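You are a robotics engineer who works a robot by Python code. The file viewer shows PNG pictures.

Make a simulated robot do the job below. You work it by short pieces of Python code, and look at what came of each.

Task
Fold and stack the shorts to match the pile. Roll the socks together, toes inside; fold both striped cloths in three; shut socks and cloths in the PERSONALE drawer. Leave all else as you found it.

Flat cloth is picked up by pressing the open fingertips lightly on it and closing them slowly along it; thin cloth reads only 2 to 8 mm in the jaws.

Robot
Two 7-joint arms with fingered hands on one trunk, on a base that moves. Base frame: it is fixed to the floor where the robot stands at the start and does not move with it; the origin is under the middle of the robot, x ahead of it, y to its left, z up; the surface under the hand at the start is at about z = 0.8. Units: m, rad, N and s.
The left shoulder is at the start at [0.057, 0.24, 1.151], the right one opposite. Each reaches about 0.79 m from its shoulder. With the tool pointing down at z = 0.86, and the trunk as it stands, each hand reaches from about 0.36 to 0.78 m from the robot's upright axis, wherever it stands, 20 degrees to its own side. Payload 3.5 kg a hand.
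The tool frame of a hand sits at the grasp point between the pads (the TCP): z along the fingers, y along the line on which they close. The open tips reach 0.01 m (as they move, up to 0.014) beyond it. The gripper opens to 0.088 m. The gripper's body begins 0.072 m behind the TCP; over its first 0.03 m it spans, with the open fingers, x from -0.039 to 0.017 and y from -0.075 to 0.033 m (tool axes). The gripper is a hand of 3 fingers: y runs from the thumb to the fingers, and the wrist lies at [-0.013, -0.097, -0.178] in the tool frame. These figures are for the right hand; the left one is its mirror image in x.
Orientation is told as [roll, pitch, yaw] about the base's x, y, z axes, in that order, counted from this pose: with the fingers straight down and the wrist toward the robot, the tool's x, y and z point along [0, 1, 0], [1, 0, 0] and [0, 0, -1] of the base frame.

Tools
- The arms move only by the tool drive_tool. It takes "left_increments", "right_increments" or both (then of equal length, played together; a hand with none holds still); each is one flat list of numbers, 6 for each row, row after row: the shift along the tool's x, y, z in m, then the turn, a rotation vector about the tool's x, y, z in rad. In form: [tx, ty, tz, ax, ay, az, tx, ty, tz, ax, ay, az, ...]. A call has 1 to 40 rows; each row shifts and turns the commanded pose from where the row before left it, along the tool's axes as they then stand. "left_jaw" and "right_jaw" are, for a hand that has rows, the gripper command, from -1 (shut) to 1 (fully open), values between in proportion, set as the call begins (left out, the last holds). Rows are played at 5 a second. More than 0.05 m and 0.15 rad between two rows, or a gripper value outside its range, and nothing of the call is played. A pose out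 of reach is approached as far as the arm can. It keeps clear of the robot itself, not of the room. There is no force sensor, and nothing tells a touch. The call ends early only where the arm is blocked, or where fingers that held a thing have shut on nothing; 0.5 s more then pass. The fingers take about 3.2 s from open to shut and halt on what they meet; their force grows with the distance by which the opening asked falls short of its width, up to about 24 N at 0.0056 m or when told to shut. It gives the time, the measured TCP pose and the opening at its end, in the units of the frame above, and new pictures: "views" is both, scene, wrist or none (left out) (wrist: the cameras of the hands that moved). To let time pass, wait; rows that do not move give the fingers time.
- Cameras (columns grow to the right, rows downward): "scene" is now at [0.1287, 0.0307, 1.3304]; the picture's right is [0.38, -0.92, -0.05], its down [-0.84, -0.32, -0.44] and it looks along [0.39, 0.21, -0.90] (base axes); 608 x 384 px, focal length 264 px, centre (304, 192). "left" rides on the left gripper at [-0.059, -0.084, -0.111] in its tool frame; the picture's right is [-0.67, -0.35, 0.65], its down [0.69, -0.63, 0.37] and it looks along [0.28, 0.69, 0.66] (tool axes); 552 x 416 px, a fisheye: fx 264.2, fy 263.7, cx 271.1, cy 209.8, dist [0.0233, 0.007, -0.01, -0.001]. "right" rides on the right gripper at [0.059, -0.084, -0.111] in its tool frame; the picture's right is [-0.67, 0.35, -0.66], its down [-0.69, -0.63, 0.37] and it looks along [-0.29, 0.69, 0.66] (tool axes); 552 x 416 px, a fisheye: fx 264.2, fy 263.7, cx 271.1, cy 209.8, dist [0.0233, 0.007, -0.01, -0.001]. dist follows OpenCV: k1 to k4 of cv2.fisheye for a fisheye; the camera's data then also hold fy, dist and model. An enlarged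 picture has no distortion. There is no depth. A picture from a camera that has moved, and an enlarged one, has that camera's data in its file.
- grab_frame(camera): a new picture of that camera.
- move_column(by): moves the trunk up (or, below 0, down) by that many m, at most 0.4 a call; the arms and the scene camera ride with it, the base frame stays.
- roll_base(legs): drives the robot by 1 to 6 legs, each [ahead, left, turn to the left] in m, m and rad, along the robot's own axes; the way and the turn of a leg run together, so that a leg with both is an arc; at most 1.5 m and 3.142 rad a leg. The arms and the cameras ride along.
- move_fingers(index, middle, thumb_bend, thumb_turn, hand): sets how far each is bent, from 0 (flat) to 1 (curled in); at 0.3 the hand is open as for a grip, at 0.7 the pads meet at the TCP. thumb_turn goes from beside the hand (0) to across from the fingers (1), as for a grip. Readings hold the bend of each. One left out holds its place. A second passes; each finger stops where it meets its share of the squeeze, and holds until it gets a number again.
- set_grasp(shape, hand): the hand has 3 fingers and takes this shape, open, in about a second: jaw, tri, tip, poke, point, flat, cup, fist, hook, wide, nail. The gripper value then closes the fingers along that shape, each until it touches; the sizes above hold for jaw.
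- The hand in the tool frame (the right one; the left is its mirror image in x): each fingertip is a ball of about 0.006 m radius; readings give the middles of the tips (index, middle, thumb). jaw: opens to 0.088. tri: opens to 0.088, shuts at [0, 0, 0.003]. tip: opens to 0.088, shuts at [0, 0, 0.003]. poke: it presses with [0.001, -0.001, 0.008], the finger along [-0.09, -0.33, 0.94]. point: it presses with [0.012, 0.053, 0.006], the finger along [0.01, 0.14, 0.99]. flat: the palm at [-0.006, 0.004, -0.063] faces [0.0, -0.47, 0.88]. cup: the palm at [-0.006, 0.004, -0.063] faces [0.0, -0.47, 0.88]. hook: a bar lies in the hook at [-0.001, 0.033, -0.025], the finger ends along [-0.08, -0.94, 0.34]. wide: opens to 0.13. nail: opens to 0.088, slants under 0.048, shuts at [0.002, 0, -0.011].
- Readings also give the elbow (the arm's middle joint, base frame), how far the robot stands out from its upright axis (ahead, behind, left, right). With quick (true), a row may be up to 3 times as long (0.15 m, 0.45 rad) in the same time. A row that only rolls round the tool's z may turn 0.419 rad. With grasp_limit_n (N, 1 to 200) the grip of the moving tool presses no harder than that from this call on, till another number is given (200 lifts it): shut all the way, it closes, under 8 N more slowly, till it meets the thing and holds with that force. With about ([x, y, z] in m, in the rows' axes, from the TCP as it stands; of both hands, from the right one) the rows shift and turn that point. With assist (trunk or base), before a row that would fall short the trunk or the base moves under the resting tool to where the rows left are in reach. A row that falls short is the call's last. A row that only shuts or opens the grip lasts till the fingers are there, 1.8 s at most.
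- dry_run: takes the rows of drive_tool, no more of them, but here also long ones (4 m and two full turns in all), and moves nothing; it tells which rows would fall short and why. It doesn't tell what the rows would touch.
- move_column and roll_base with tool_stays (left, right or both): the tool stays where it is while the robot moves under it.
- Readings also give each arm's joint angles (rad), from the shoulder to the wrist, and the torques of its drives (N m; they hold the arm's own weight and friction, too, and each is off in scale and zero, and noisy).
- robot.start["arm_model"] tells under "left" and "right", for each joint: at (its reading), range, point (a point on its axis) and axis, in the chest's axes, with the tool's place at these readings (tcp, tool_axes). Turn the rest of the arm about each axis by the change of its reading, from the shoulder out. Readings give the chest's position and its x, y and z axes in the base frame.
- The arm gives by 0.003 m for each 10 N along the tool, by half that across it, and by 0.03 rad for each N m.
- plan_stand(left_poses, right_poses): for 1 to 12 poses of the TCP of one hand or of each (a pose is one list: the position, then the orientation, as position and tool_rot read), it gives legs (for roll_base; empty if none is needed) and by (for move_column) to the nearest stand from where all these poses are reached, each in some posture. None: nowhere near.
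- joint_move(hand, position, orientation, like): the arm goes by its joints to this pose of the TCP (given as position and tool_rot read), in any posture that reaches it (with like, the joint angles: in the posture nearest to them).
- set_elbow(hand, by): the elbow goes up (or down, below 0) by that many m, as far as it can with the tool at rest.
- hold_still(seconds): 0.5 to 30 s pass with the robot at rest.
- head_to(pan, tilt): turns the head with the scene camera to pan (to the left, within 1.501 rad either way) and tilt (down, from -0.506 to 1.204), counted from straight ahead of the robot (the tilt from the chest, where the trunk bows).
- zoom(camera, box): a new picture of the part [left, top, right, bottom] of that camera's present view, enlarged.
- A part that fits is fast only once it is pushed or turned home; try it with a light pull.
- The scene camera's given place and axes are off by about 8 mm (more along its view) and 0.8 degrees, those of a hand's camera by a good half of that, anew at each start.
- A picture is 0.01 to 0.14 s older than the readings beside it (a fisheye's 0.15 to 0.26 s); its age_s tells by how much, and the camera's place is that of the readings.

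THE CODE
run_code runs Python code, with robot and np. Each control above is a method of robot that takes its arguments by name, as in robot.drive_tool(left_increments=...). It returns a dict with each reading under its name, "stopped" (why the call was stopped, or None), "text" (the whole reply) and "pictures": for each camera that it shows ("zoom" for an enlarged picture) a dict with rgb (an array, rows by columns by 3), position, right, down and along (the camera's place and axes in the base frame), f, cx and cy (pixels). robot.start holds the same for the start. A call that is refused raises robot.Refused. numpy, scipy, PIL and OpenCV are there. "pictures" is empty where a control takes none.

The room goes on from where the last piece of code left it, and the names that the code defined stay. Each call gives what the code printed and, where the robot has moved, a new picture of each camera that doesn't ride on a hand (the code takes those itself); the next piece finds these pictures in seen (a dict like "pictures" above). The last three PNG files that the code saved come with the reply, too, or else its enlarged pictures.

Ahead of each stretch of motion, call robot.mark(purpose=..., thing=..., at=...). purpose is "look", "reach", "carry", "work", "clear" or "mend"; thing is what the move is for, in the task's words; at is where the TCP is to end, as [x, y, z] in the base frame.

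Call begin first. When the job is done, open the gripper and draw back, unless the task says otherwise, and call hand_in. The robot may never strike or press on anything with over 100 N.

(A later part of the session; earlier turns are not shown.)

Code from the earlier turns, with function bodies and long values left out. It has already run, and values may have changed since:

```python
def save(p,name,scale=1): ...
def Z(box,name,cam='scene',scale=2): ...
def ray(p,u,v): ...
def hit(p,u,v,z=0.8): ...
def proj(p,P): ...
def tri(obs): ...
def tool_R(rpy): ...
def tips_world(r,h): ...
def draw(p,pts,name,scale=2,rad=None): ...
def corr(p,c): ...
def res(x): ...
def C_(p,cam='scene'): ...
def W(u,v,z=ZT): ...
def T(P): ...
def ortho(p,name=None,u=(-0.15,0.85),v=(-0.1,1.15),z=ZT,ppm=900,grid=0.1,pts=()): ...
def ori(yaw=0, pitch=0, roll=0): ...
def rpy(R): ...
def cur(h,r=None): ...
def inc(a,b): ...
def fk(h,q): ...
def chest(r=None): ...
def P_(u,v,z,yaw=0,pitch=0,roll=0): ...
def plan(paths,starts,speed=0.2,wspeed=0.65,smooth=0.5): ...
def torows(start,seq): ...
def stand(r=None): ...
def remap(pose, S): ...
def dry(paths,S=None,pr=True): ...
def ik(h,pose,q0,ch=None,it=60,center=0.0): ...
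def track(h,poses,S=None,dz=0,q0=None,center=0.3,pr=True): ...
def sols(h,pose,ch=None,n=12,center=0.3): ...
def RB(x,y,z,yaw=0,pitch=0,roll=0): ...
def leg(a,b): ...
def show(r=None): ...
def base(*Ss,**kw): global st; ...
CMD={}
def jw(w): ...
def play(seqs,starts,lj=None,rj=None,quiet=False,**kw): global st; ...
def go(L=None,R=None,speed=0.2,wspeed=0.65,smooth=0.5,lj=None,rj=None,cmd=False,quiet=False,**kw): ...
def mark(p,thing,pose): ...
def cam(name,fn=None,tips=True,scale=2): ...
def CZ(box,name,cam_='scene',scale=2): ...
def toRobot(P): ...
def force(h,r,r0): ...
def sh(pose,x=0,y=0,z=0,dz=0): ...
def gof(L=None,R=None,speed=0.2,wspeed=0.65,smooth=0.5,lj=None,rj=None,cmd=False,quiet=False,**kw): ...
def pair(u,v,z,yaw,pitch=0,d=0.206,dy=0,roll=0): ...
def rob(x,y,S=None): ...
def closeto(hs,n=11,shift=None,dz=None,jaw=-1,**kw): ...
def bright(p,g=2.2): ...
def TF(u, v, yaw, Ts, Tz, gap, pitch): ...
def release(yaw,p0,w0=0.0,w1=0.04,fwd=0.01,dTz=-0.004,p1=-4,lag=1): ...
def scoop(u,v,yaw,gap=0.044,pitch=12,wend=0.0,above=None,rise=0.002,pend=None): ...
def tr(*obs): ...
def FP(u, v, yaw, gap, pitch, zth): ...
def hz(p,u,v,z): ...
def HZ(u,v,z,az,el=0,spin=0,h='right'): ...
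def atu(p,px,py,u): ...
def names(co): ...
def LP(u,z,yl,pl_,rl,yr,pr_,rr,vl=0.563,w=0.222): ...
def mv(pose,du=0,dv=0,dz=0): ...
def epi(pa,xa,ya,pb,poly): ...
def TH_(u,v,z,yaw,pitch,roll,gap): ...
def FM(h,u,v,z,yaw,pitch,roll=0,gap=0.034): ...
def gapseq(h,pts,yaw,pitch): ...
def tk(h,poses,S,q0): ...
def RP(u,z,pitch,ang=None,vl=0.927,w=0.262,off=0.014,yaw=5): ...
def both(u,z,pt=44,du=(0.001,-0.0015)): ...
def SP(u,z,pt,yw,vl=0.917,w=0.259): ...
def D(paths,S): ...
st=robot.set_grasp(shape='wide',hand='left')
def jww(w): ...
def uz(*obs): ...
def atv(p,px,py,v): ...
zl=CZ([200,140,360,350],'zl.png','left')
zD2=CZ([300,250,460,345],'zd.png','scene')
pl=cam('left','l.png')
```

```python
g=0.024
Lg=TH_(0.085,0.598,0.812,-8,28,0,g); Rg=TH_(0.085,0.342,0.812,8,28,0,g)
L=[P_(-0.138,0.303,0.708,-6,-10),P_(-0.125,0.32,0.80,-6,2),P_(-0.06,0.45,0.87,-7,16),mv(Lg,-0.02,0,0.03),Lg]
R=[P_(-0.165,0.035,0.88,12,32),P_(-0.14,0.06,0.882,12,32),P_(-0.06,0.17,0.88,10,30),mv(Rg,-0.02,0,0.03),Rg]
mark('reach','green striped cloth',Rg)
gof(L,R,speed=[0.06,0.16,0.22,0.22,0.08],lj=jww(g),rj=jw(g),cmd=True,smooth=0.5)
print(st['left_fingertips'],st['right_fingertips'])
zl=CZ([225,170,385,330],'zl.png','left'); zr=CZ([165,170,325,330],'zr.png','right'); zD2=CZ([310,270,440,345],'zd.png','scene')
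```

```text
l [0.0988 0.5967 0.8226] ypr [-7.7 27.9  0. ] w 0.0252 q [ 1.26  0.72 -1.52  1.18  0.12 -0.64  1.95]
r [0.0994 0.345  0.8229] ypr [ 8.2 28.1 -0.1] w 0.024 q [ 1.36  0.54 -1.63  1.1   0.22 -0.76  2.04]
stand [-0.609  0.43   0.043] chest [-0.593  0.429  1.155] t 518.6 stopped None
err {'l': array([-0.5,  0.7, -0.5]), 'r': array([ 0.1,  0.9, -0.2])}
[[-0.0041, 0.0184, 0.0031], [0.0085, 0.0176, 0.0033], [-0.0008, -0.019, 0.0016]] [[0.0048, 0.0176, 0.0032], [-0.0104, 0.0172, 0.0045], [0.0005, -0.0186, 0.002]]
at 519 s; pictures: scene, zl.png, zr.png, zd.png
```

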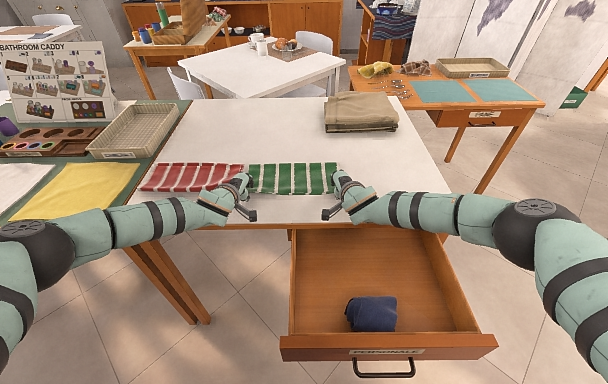

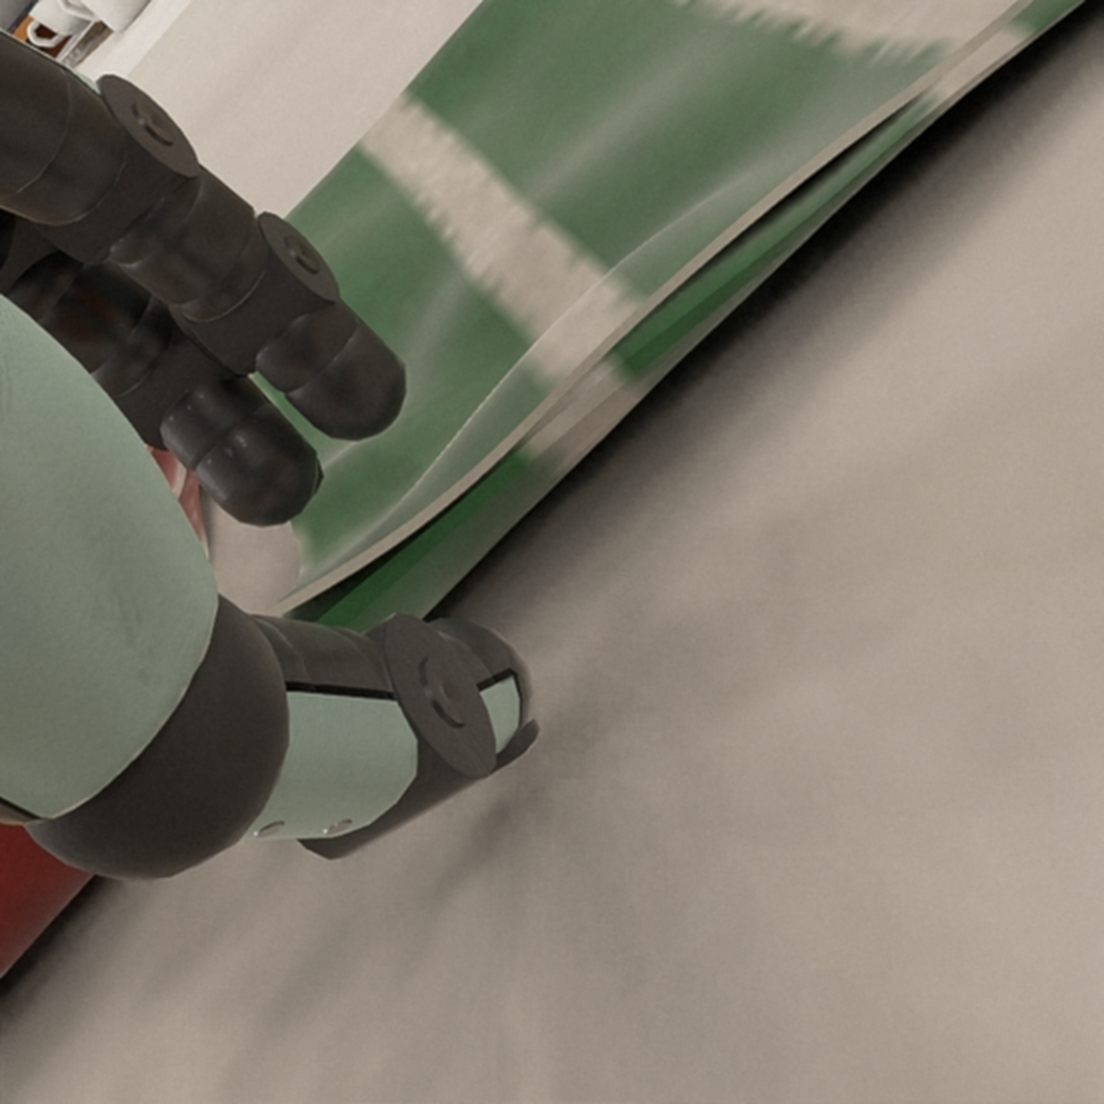

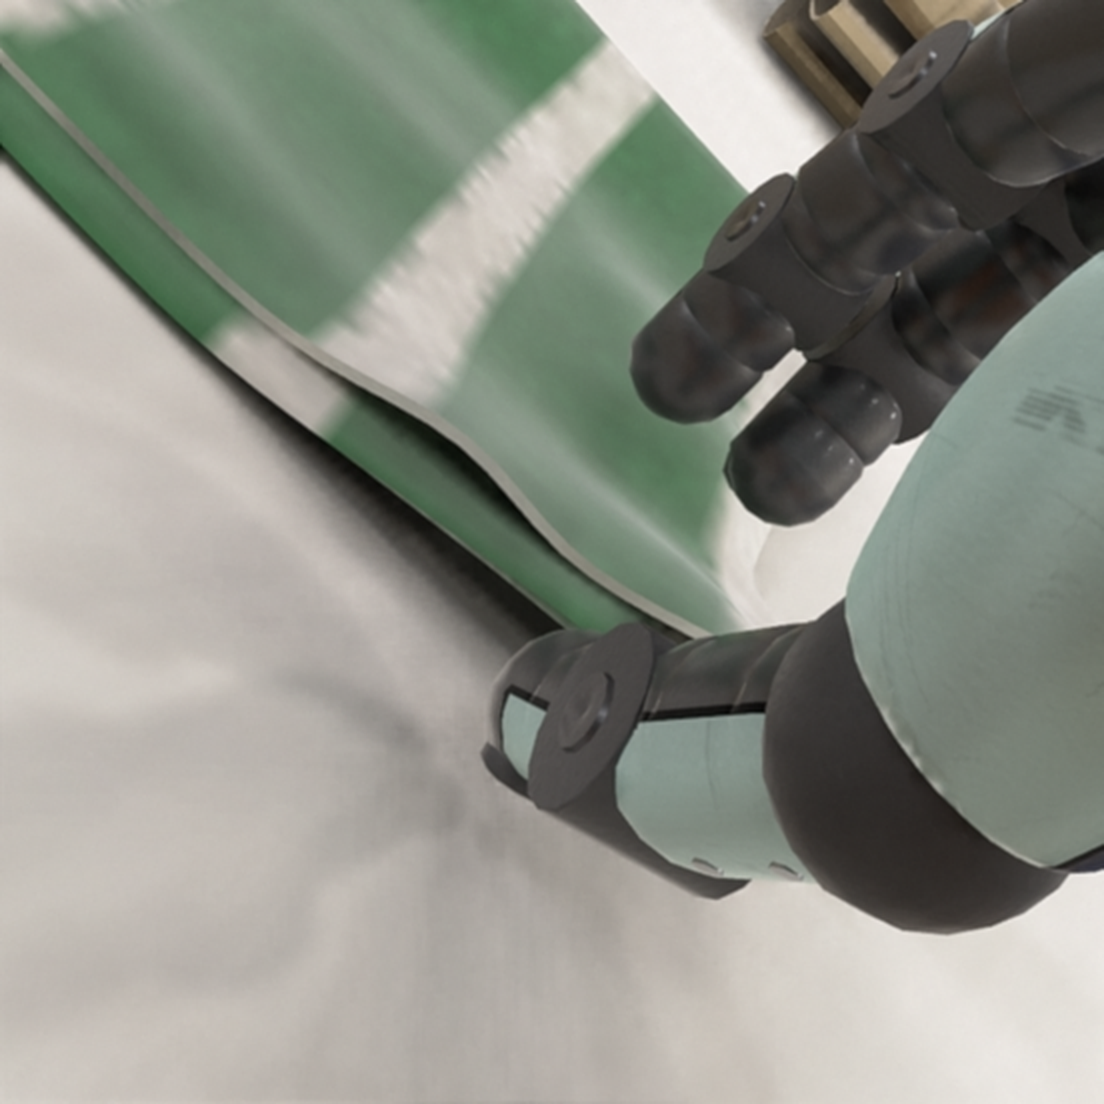

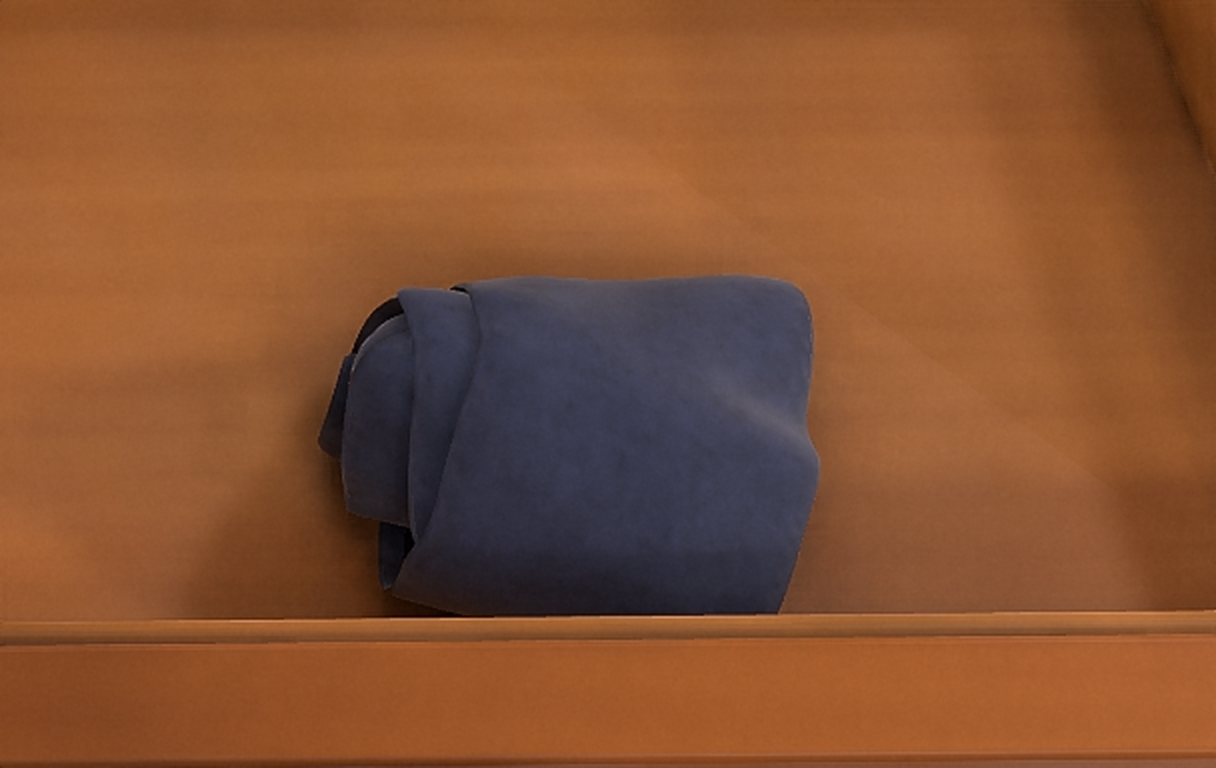

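```python
zs=CZ([240,150,350,205],'zs.png','scene')
print('roll far side',hz(zD2,600,280,0.72),hz(zD2,810,300,0.72),hz(zD2,320,440,0.72))
for nm,p,pts in (('L fold',zl,[(555,482),(642,400),(440,600)]),('L top edge',zl,[(555,395),(645,305),(400,535)]),('R fold',zr,[(207,346),(328,440),(520,590)]),('R top edge',zr,[(305,343),(440,415),(620,590)])):
    for x,y in pts: print(nm,(x,y),[tuple(atu(p,x,y,u)[1:]) for u in (0.100,0.105,0.110)])
```

```text
roll far side [-0.168  0.267  0.72 ] [-0.174  0.214  0.72 ] [-0.208  0.344  0.72 ]
L fold (555, 482) [(np.float64(0.581), np.float64(0.812)), (np.float64(0.582), np.float64(0.81)), (np.float64(0.583), np.float64(0.807))]
L fold (642, 400) [(np.float64(0.57), np.float64(0.812)), (np.float64(0.57), np.float64(0.809)), (np.float64(0.571), np.float64(0.807))]
L fold (440, 600) [(np.float64(0.597), np.float64(0.812)), (np.float64(0.599), np.float64(0.81)), (np.float64(0.6), np.float64(0.807))]
L top edge (555, 395) [(np.float64(0.575), np.float64(0.818)), (np.float64(0.576), np.float64(0.816)), (np.float64(0.576), np.float64(0.814))]
L top edge (645, 305) [(np.float64(0.563), np.float64(0.818)), (np.float64(0.563), np.float64(0.816)), (np.float64(0.563), np.float64(0.813))]
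L top edge (400, 535) [(np.float64(0.595), np.float64(0.82)), (np.float64(0.596), np.float64(0.818)), (np.float64(0.597), np.float64(0.816))]
R fold (207, 346) [(np.float64(0.383), np.float64(0.803)), (np.float64(0.383), np.float64(0.8)), (np.float64(0.383), np.float64(0.797))]
R fold (328, 440) [(np.float64(0.37), np.float64(0.805)), (np.float64(0.37), np.float64(0.802)), (np.float64(0.369), np.float64(0.8))]
R fold (520, 590) [(np.float64(0.349), np.float64(0.809)), (np.float64(0.348), np.float64(0.806)), (np.float64(0.347), np.float64(0.803))]
R top edge (305, 343) [(np.float64(0.378), np.float64(0.81)), (np.float64(0.378), np.float64(0.808)), (np.float64(0.378), np.float64(0.805))]
R top edge (440, 415) [(np.float64(0.366), np.float64(0.815)), (np.float64(0.365), np.float64(0.812)), (np.float64(0.364), np.float64(0.81))]
R top edge (620, 590) [(np.float64(0.344), np.float64(0.816)), (np.float64(0.342), np.float64(0.813)), (np.float64(0.341), np.float64(0.811))]
at 519 s; pictures: zs.png
```

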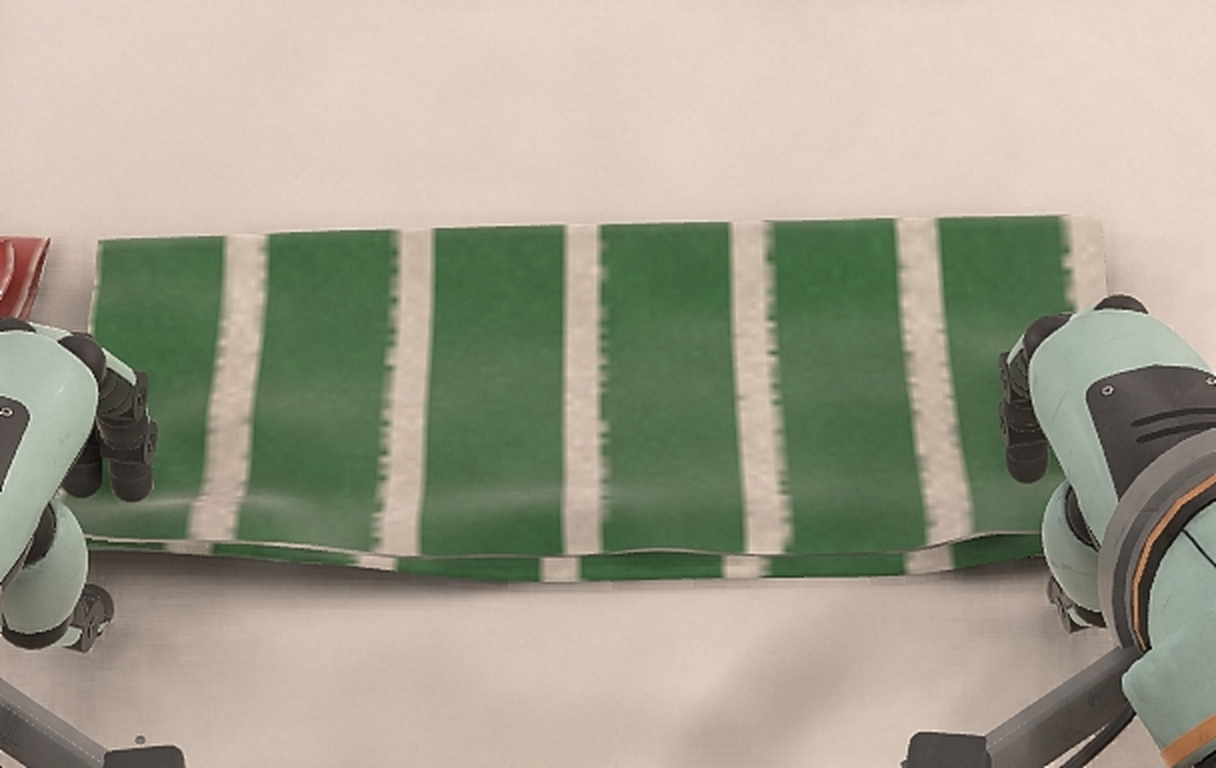

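```python
print('L',tr((zl,555,482),(zs,166,552)),tr((zl,642,400),(zs,213,555)),'top',tr((zl,555,395),(zs,187,538)))
print('R',tr((zr,207,346),(zs,906,574)),tr((zr,328,440),(zs,952,568)),'top',tr((zr,440,415),(zs,973,534)))
print('at thumb',uz((zr,520,590),(zs,1025,559)),uz((zl,440,600),(zs,100,550)))
```

```text
L (array([0.109, 0.583, 0.808]), array([0.0002, 0.0002])) (array([0.108, 0.57 , 0.807]), array([0.0006, 0.0006])) top (array([0.106, 0.575, 0.816]), array([0.0002, 0.0002]))
R (array([0.104, 0.383, 0.801]), array([0.0002, 0.0002])) (array([0.103, 0.371, 0.803]), array([0.0007, 0.0007])) top (array([0.109, 0.365, 0.81 ]), array([0.0006, 0.0006]))
at thumb [0.1027 0.8071] [0.1104 0.8071]
at 519 s; pictures: none, as the robot has not moved
```

```python
def GB(du,z,pt=28): return TH_(0.110+du,0.599,z,-8,pt,0,g),TH_(0.103+du,0.337,z,8,pt,0,g)
way=[GB(-0.013,0.8066),GB(-0.003,0.8064),GB(0.003,0.8085),GB(0.008,0.8135)]
gof([w[0] for w in way],[w[1] for w in way],speed=[0.03,0.02,0.016,0.016],cmd=True,smooth=0.2)
zl=CZ([225,170,385,330],'zl.png','left'); zr=CZ([165,170,325,330],'zr.png','right'); zs=CZ([240,150,350,205],'zs.png','scene')
for h in('left','right'): print([T(x).round(4) for x in tips_world(st,h)])
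```

```text
l [0.1324 0.598  0.8244] ypr [-7.9 27.9 -0. ] w 0.0259 q [ 1.3   0.62 -1.54  0.94  0.13 -0.48  1.88]
r [0.1253 0.3406 0.8247] ypr [ 8.2 28.1 -0.1] w 0.0245 q [ 1.38  0.47 -1.64  0.92  0.22 -0.62  1.98]
stand [-0.609  0.43   0.043] chest [-0.593  0.429  1.155] t 521.1 stopped None
err {'l': array([ 0. ,  1. , -0.2]), 'r': array([-0. ,  1.6,  0.1])}
[array([0.1493, 0.5915, 0.8303]), array([0.1505, 0.604 , 0.8297]), array([0.1164, 0.5994, 0.8141])]
[array([0.1415, 0.3478, 0.8302]), array([0.1439, 0.3328, 0.8288]), array([0.1099, 0.3389, 0.8142])]
at 521 s; pictures: scene, zl.png, zr.png, zs.png
```

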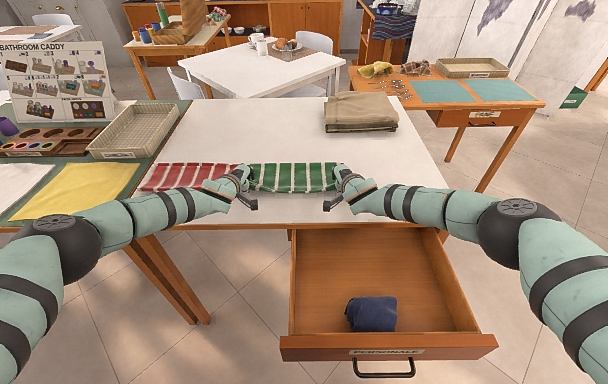

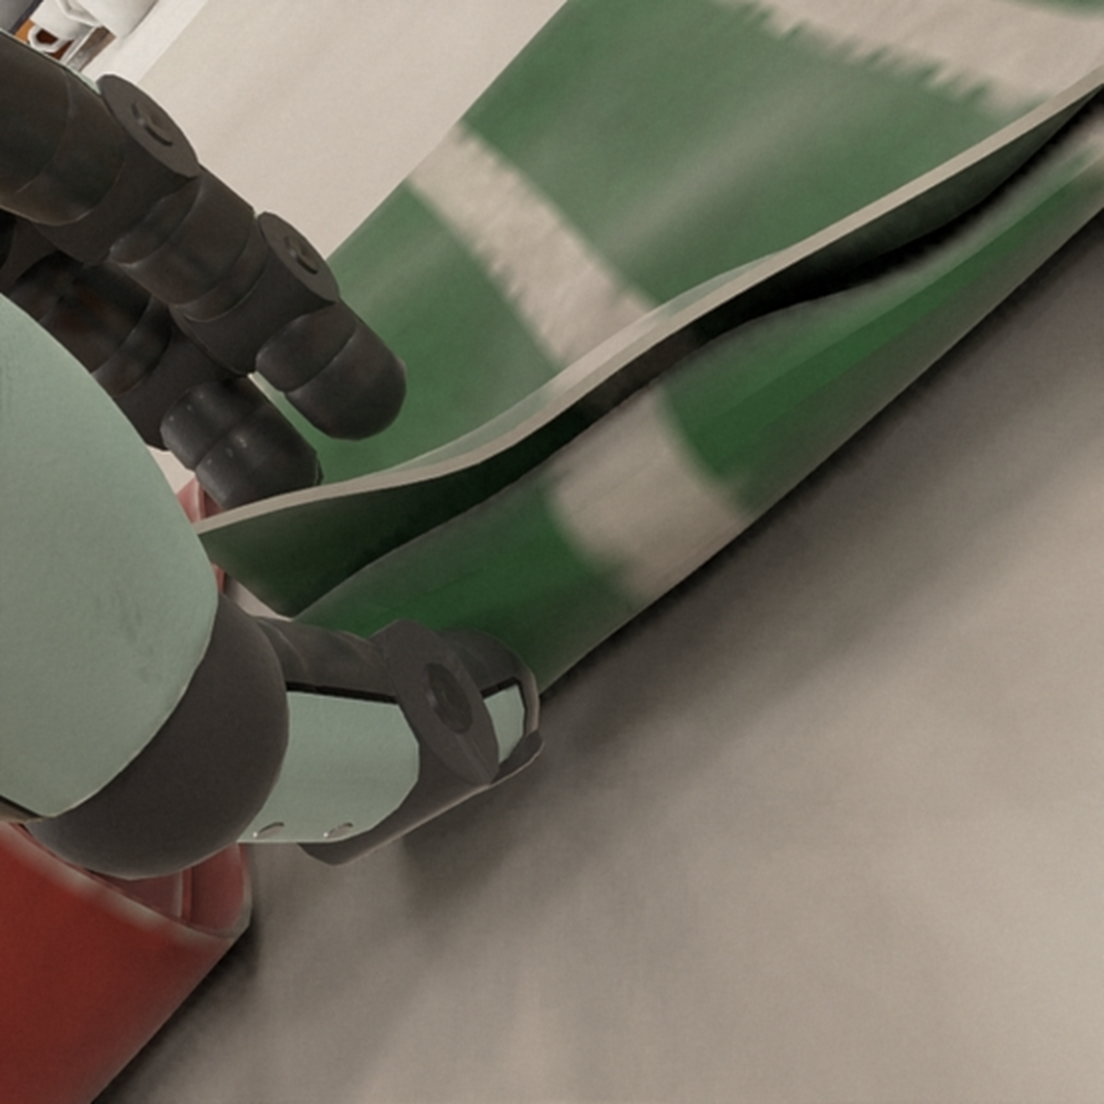

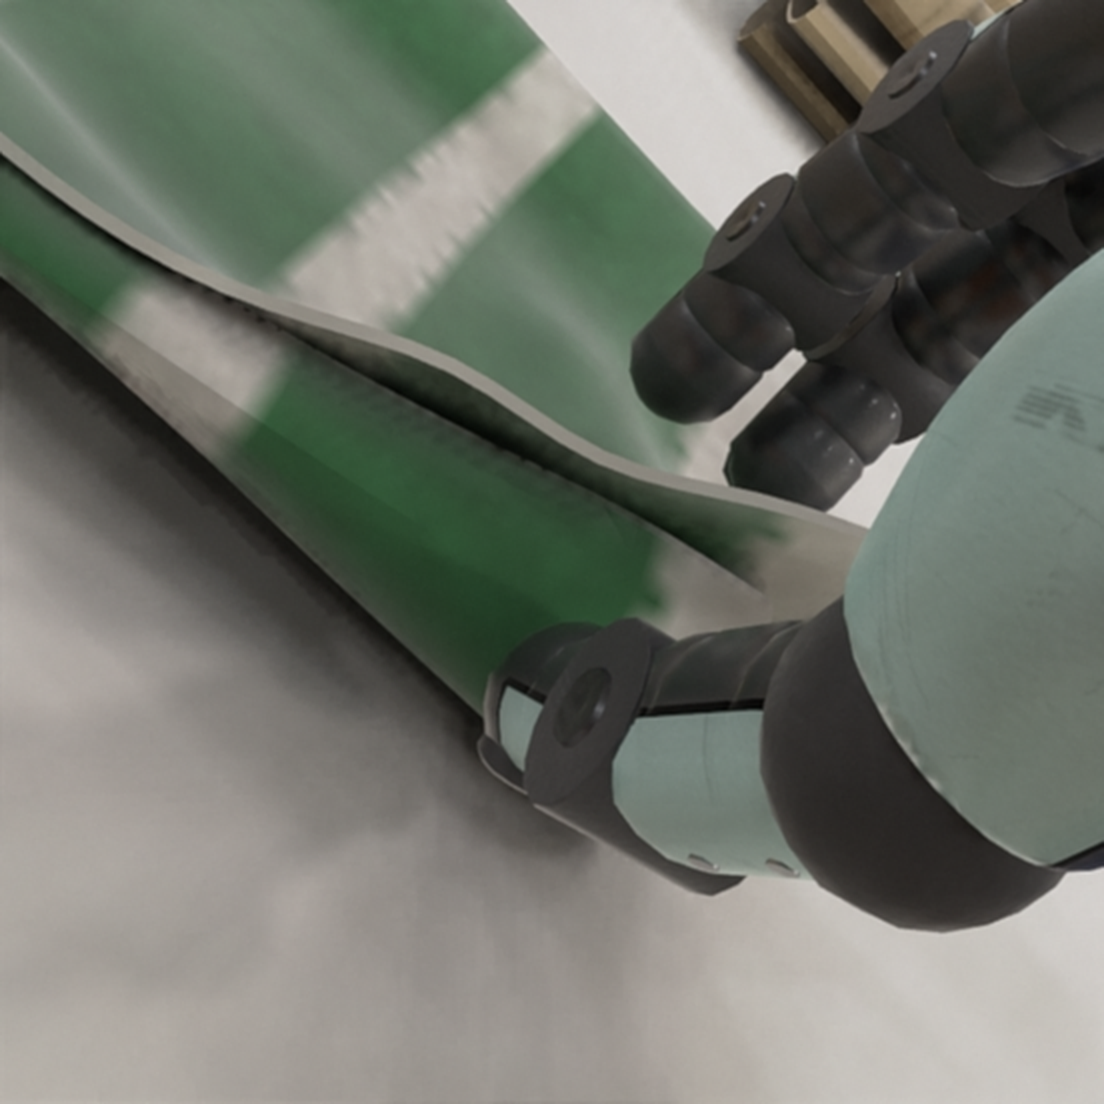

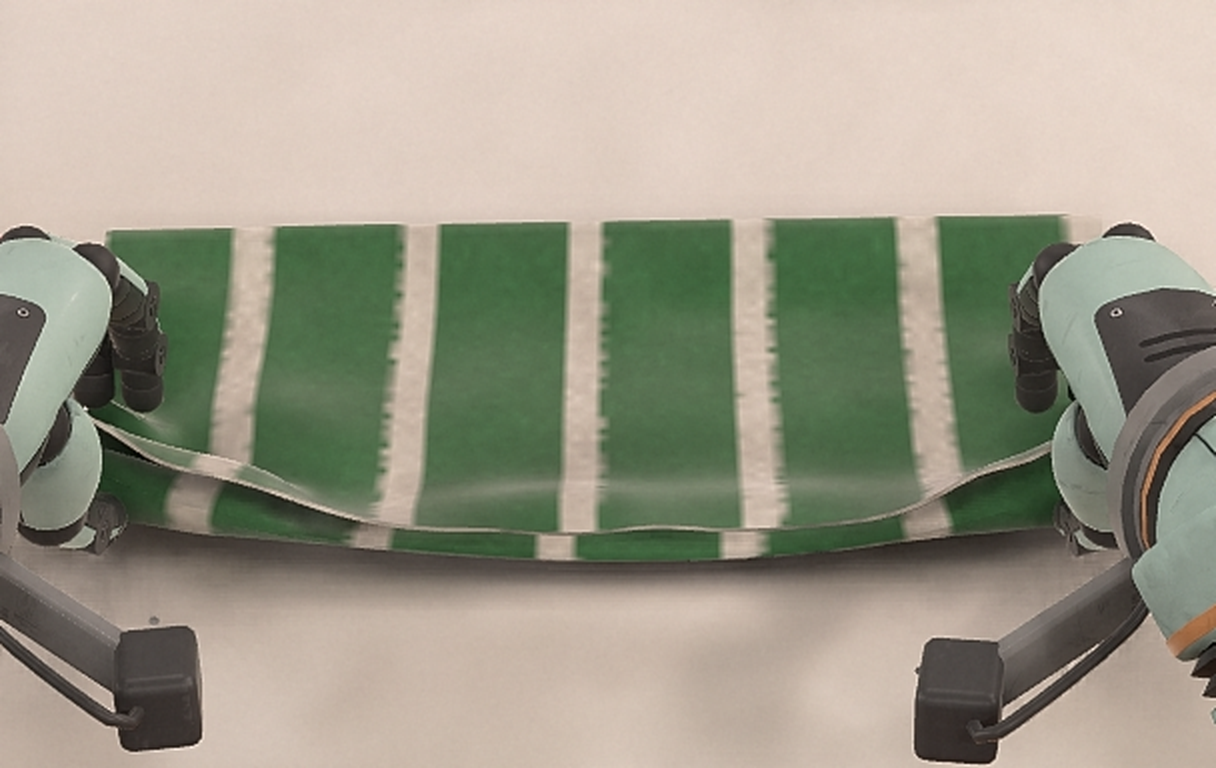

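```python
seqs={h:[sh(CMD[h],y=-min(0.008,0.002*i),z=min(0.003,0.001*i)) for i in range(1,7)] for h in ('left','right')}
play(seqs,dict(CMD),lj=-1,rj=-1,grasp_limit_n=9)
zl=CZ([225,170,385,330],'zl.png','left'); zr=CZ([165,170,325,330],'zr.png','right'); zs=CZ([240,150,350,205],'zs.png','scene')
```

```text
l [0.1268 0.5991 0.8179] ypr [-7.7 27.9  0. ] w 0.0 q [ 1.28  0.62 -1.52  0.96  0.1  -0.5   1.9 ]
r [0.12   0.3398 0.8178] ypr [ 8.2 28.1 -0.1] w 0.0 q [ 1.37  0.47 -1.67  0.93  0.2  -0.64  2.04]
stand [-0.609  0.43   0.043] chest [-0.593  0.429  1.156] t 523.1 stopped None
err {'l': array([ 0.1,  1.3, -0.3]), 'r': array([ 0.2,  1.5, -0.4])}
at 523 s; pictures: scene, zl.png, zr.png, zs.png
```

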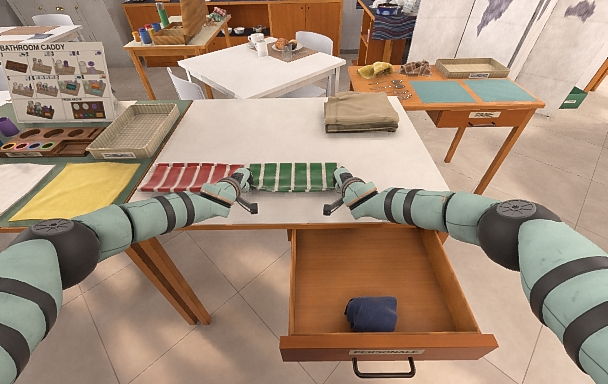

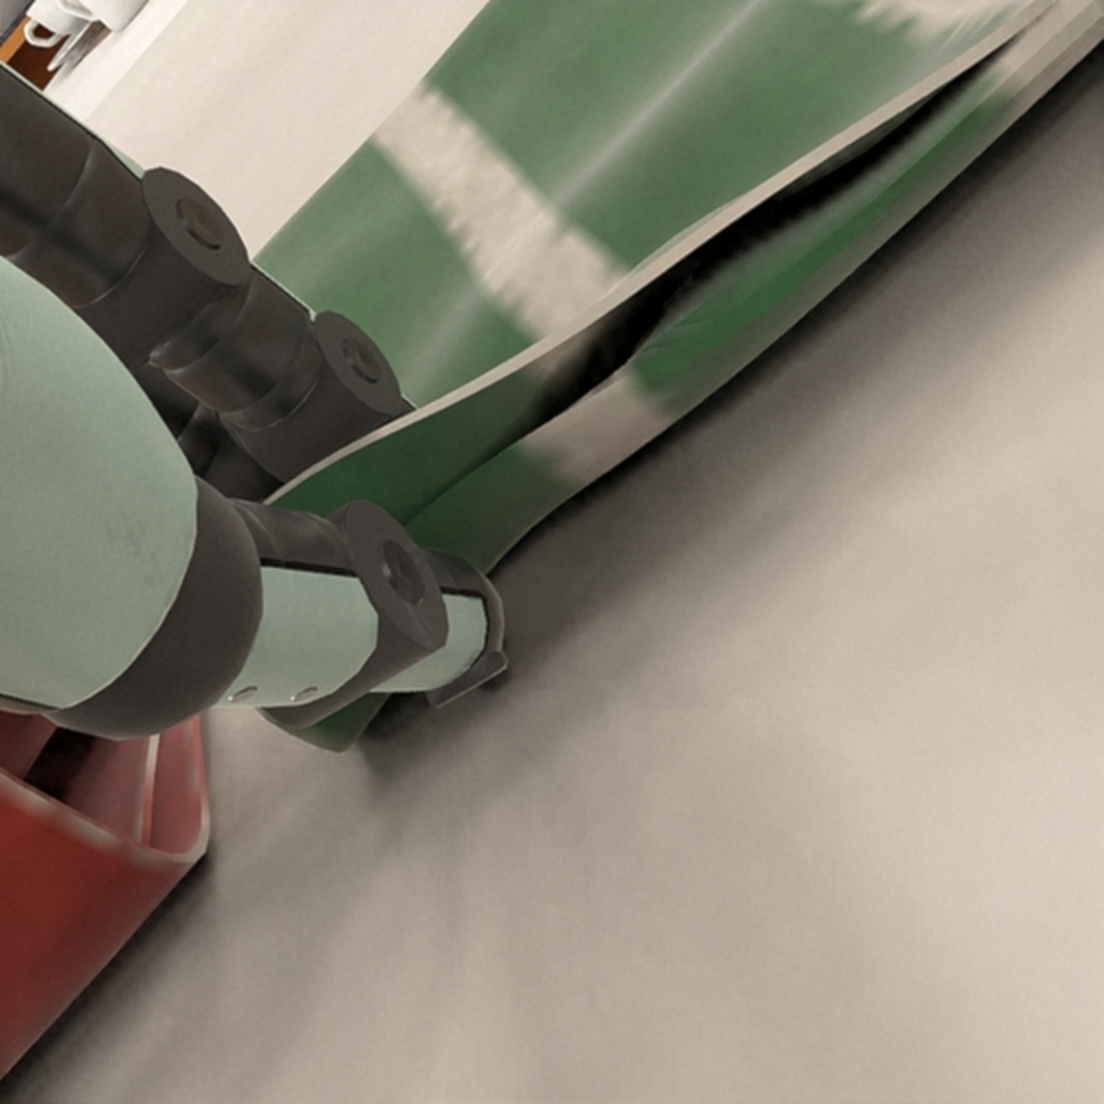

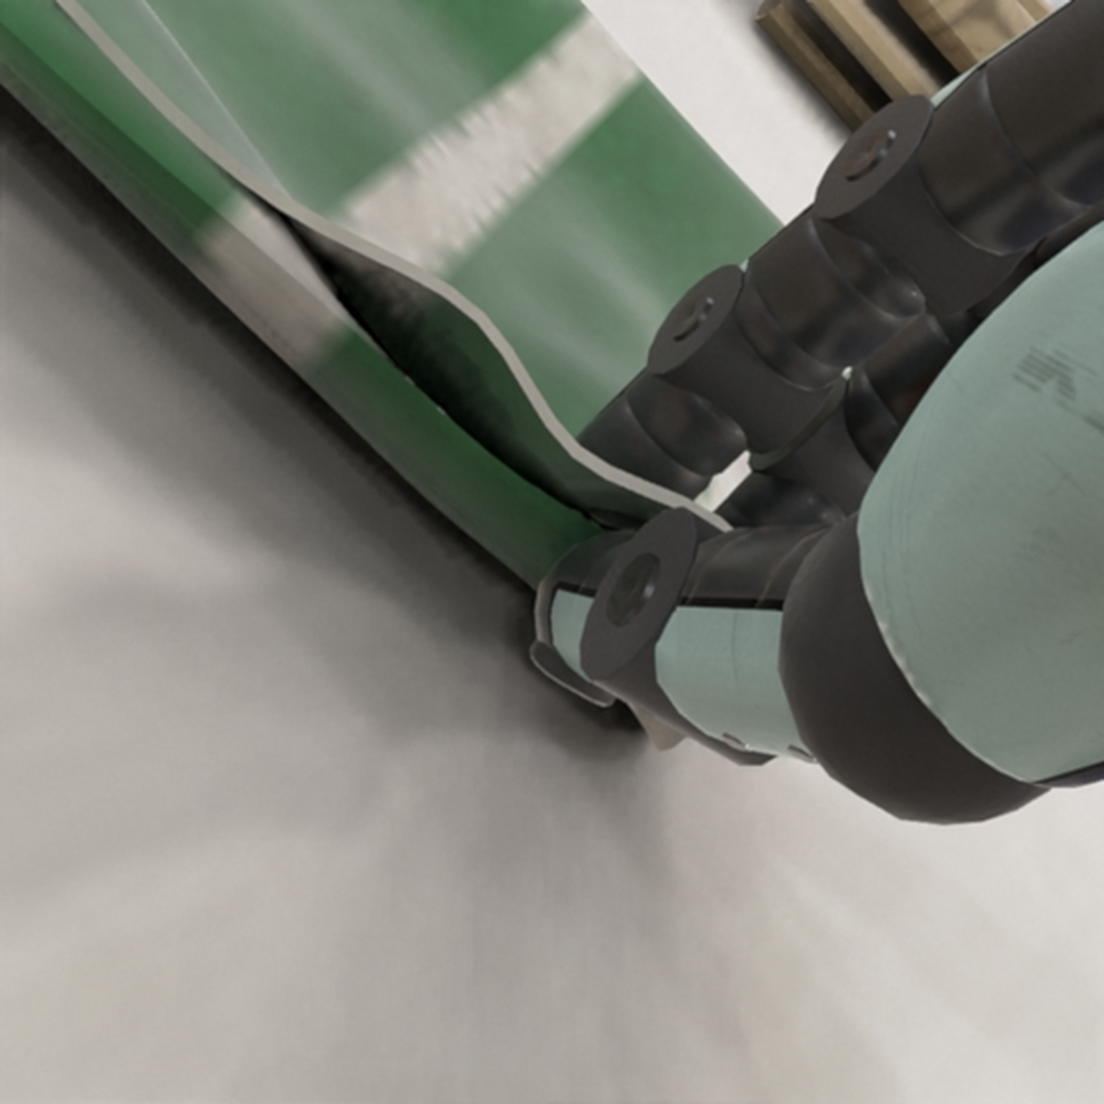

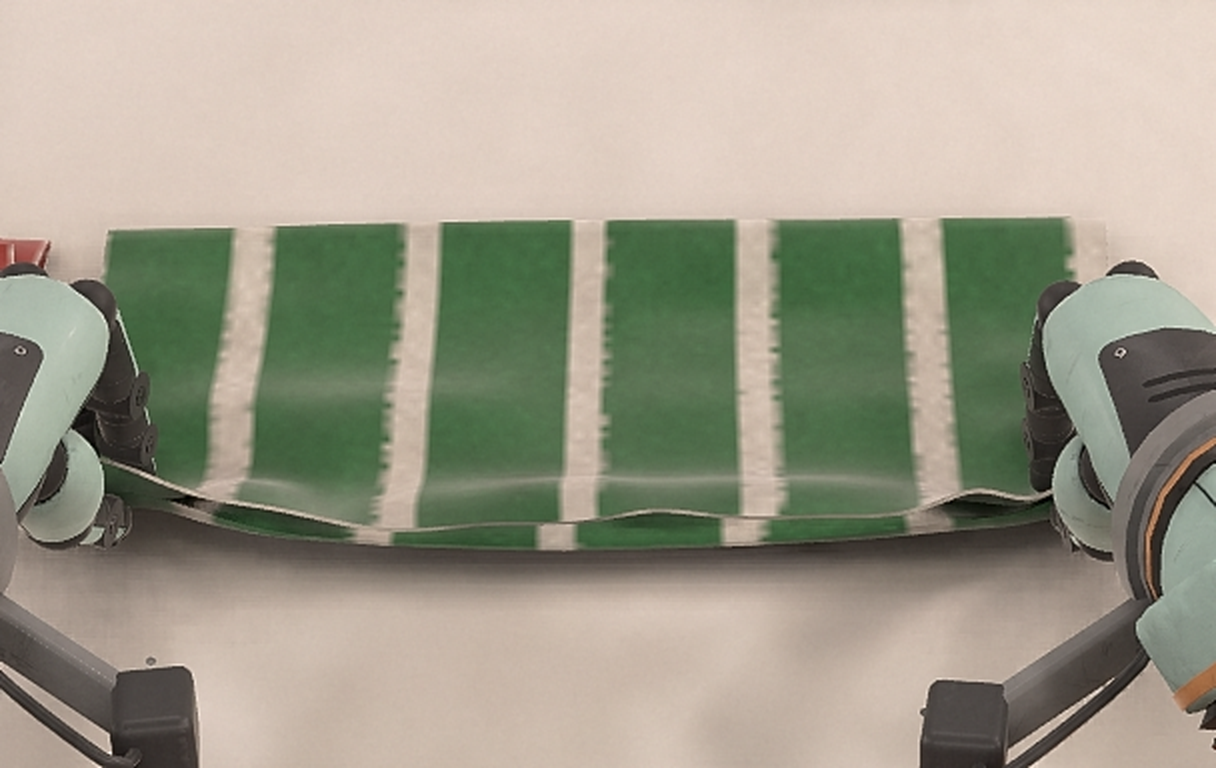

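```python
def GP(u,vc,z,pt,w=0.261,yw=7,du=0.003): return P_(u+du,vc+w/2,z,-yw,pt),P_(u-du,vc-w/2,z,yw,pt)
way=[GP(0.122,0.468,0.845,26),GP(0.115,0.466,0.885,22)]
mark('carry','green striped cloth',GP(-0.14,0.27,0.70,15)[1])
gof([w[0] for w in way],[w[1] for w in way],speed=0.07,cmd=True,smooth=0.4)
pl=cam('left','l.png'); pr_=cam('right','r.png'); zs=CZ([230,140,360,215],'zs.png','scene')
```

```text
l [0.1184 0.5973 0.8845] ypr [-6.9 22.1  0.1] w 0.0 q [ 1.52  0.75 -1.71  1.18  0.58 -0.59  1.74]
r [0.1117 0.3368 0.8845] ypr [ 7.1 22.  -0.1] w 0.0 q [ 1.55  0.61 -1.71  1.16  0.64 -0.74  1.81]
stand [-0.609  0.43   0.043] chest [-0.593  0.429  1.156] t 525.1 stopped None
err {'l': array([ 0.4,  0.8, -0.5]), 'r': array([-0.3,  1.3, -0.5])}
at 525 s; pictures: scene, l.png, r.png, zs.png
```

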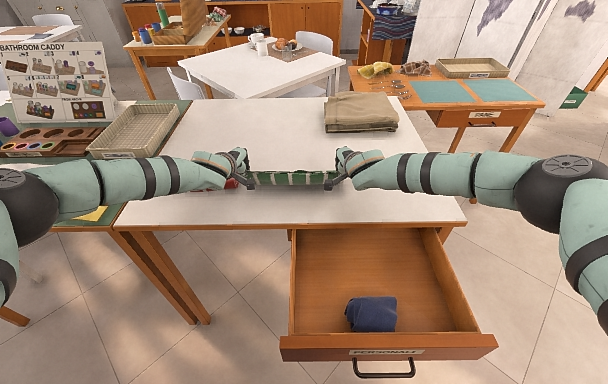

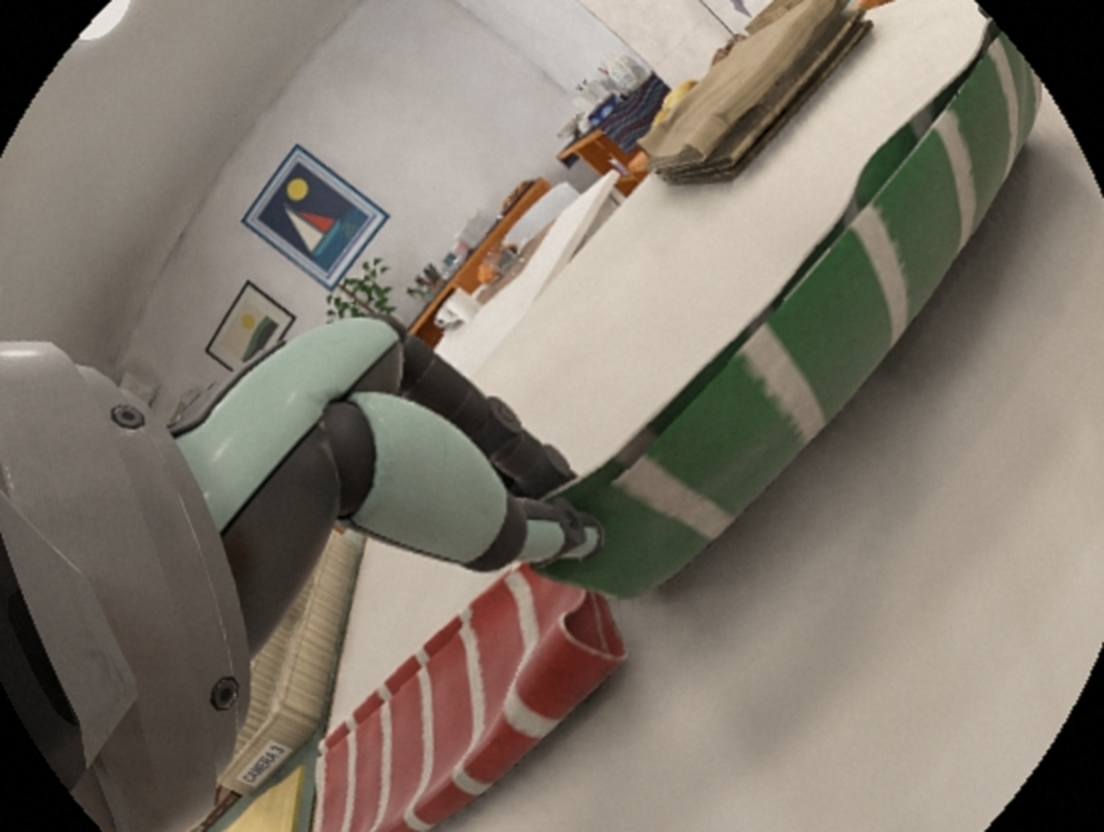

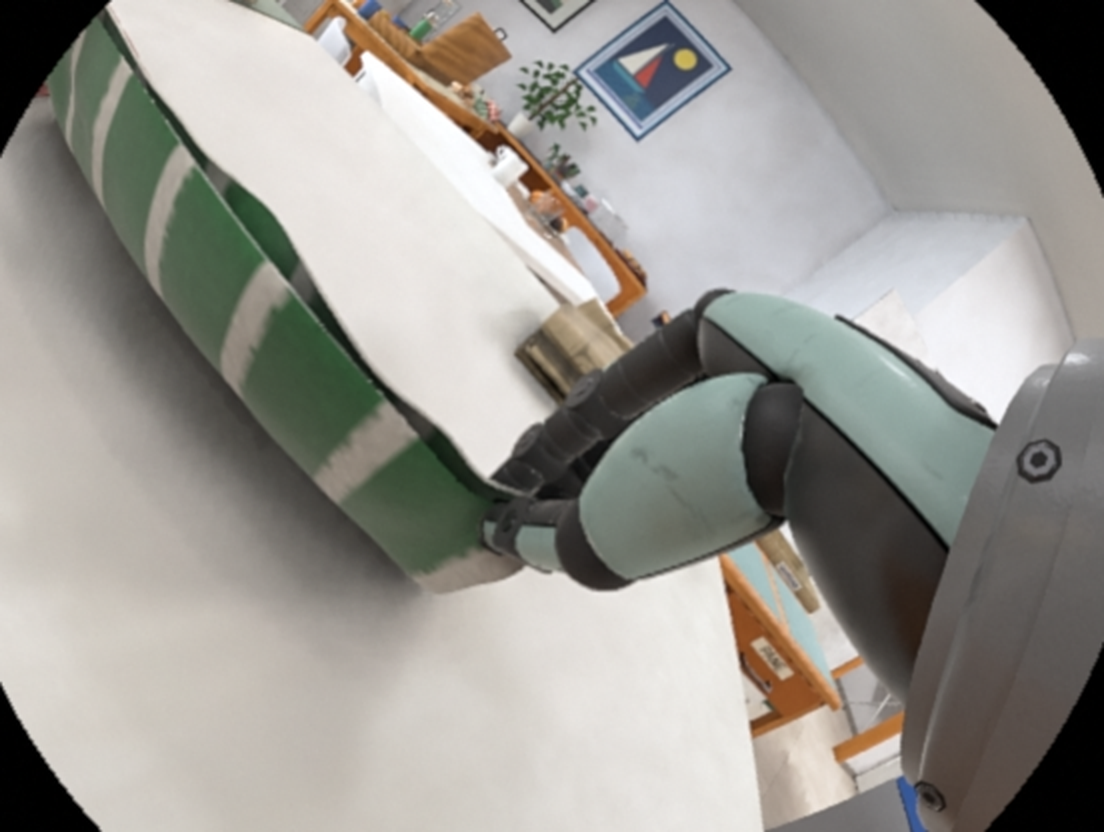

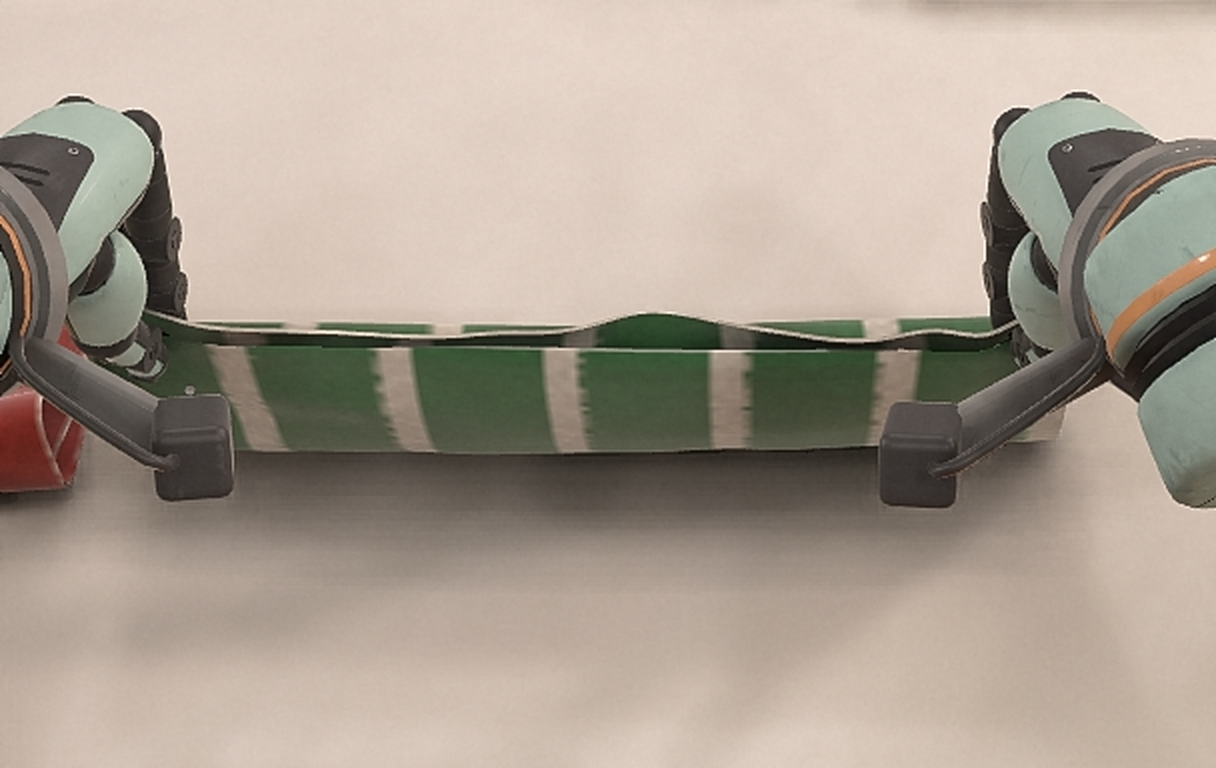

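```python
way=[GP(0.10,0.455,0.94,20),GP(-0.03,0.275,0.945,18),GP(-0.042,0.271,0.90,18),GP(-0.036,0.271,0.835,18)]
gof([w[0] for w in way],[w[1] for w in way],speed=[0.1,0.14,0.09,0.08],cmd=True,smooth=0.8)
pl=cam('left','l.png'); pr_=cam('right','r.png'); ps=cam('scene','s.png')
```

```text
l [-0.0334  0.4019  0.8351] ypr [-6.8 18.  -0.2] w 0.0 q [ 1.57  0.42 -1.79  1.52  0.73 -1.29  2.28]
r [-0.0389  0.1417  0.8344] ypr [ 7.  18.1 -0.2] w 0.0 q [ 1.28  1.27 -1.72  1.83  0.2  -0.72  2.04]
stand [-0.609  0.43   0.043] chest [-0.594  0.427  1.156] t 530.7 stopped None
err {'l': array([-0.4,  0.4,  0.1]), 'r': array([ 0.1,  1.2, -0.6])}
at 531 s; pictures: scene, l.png, r.png, s.png
```

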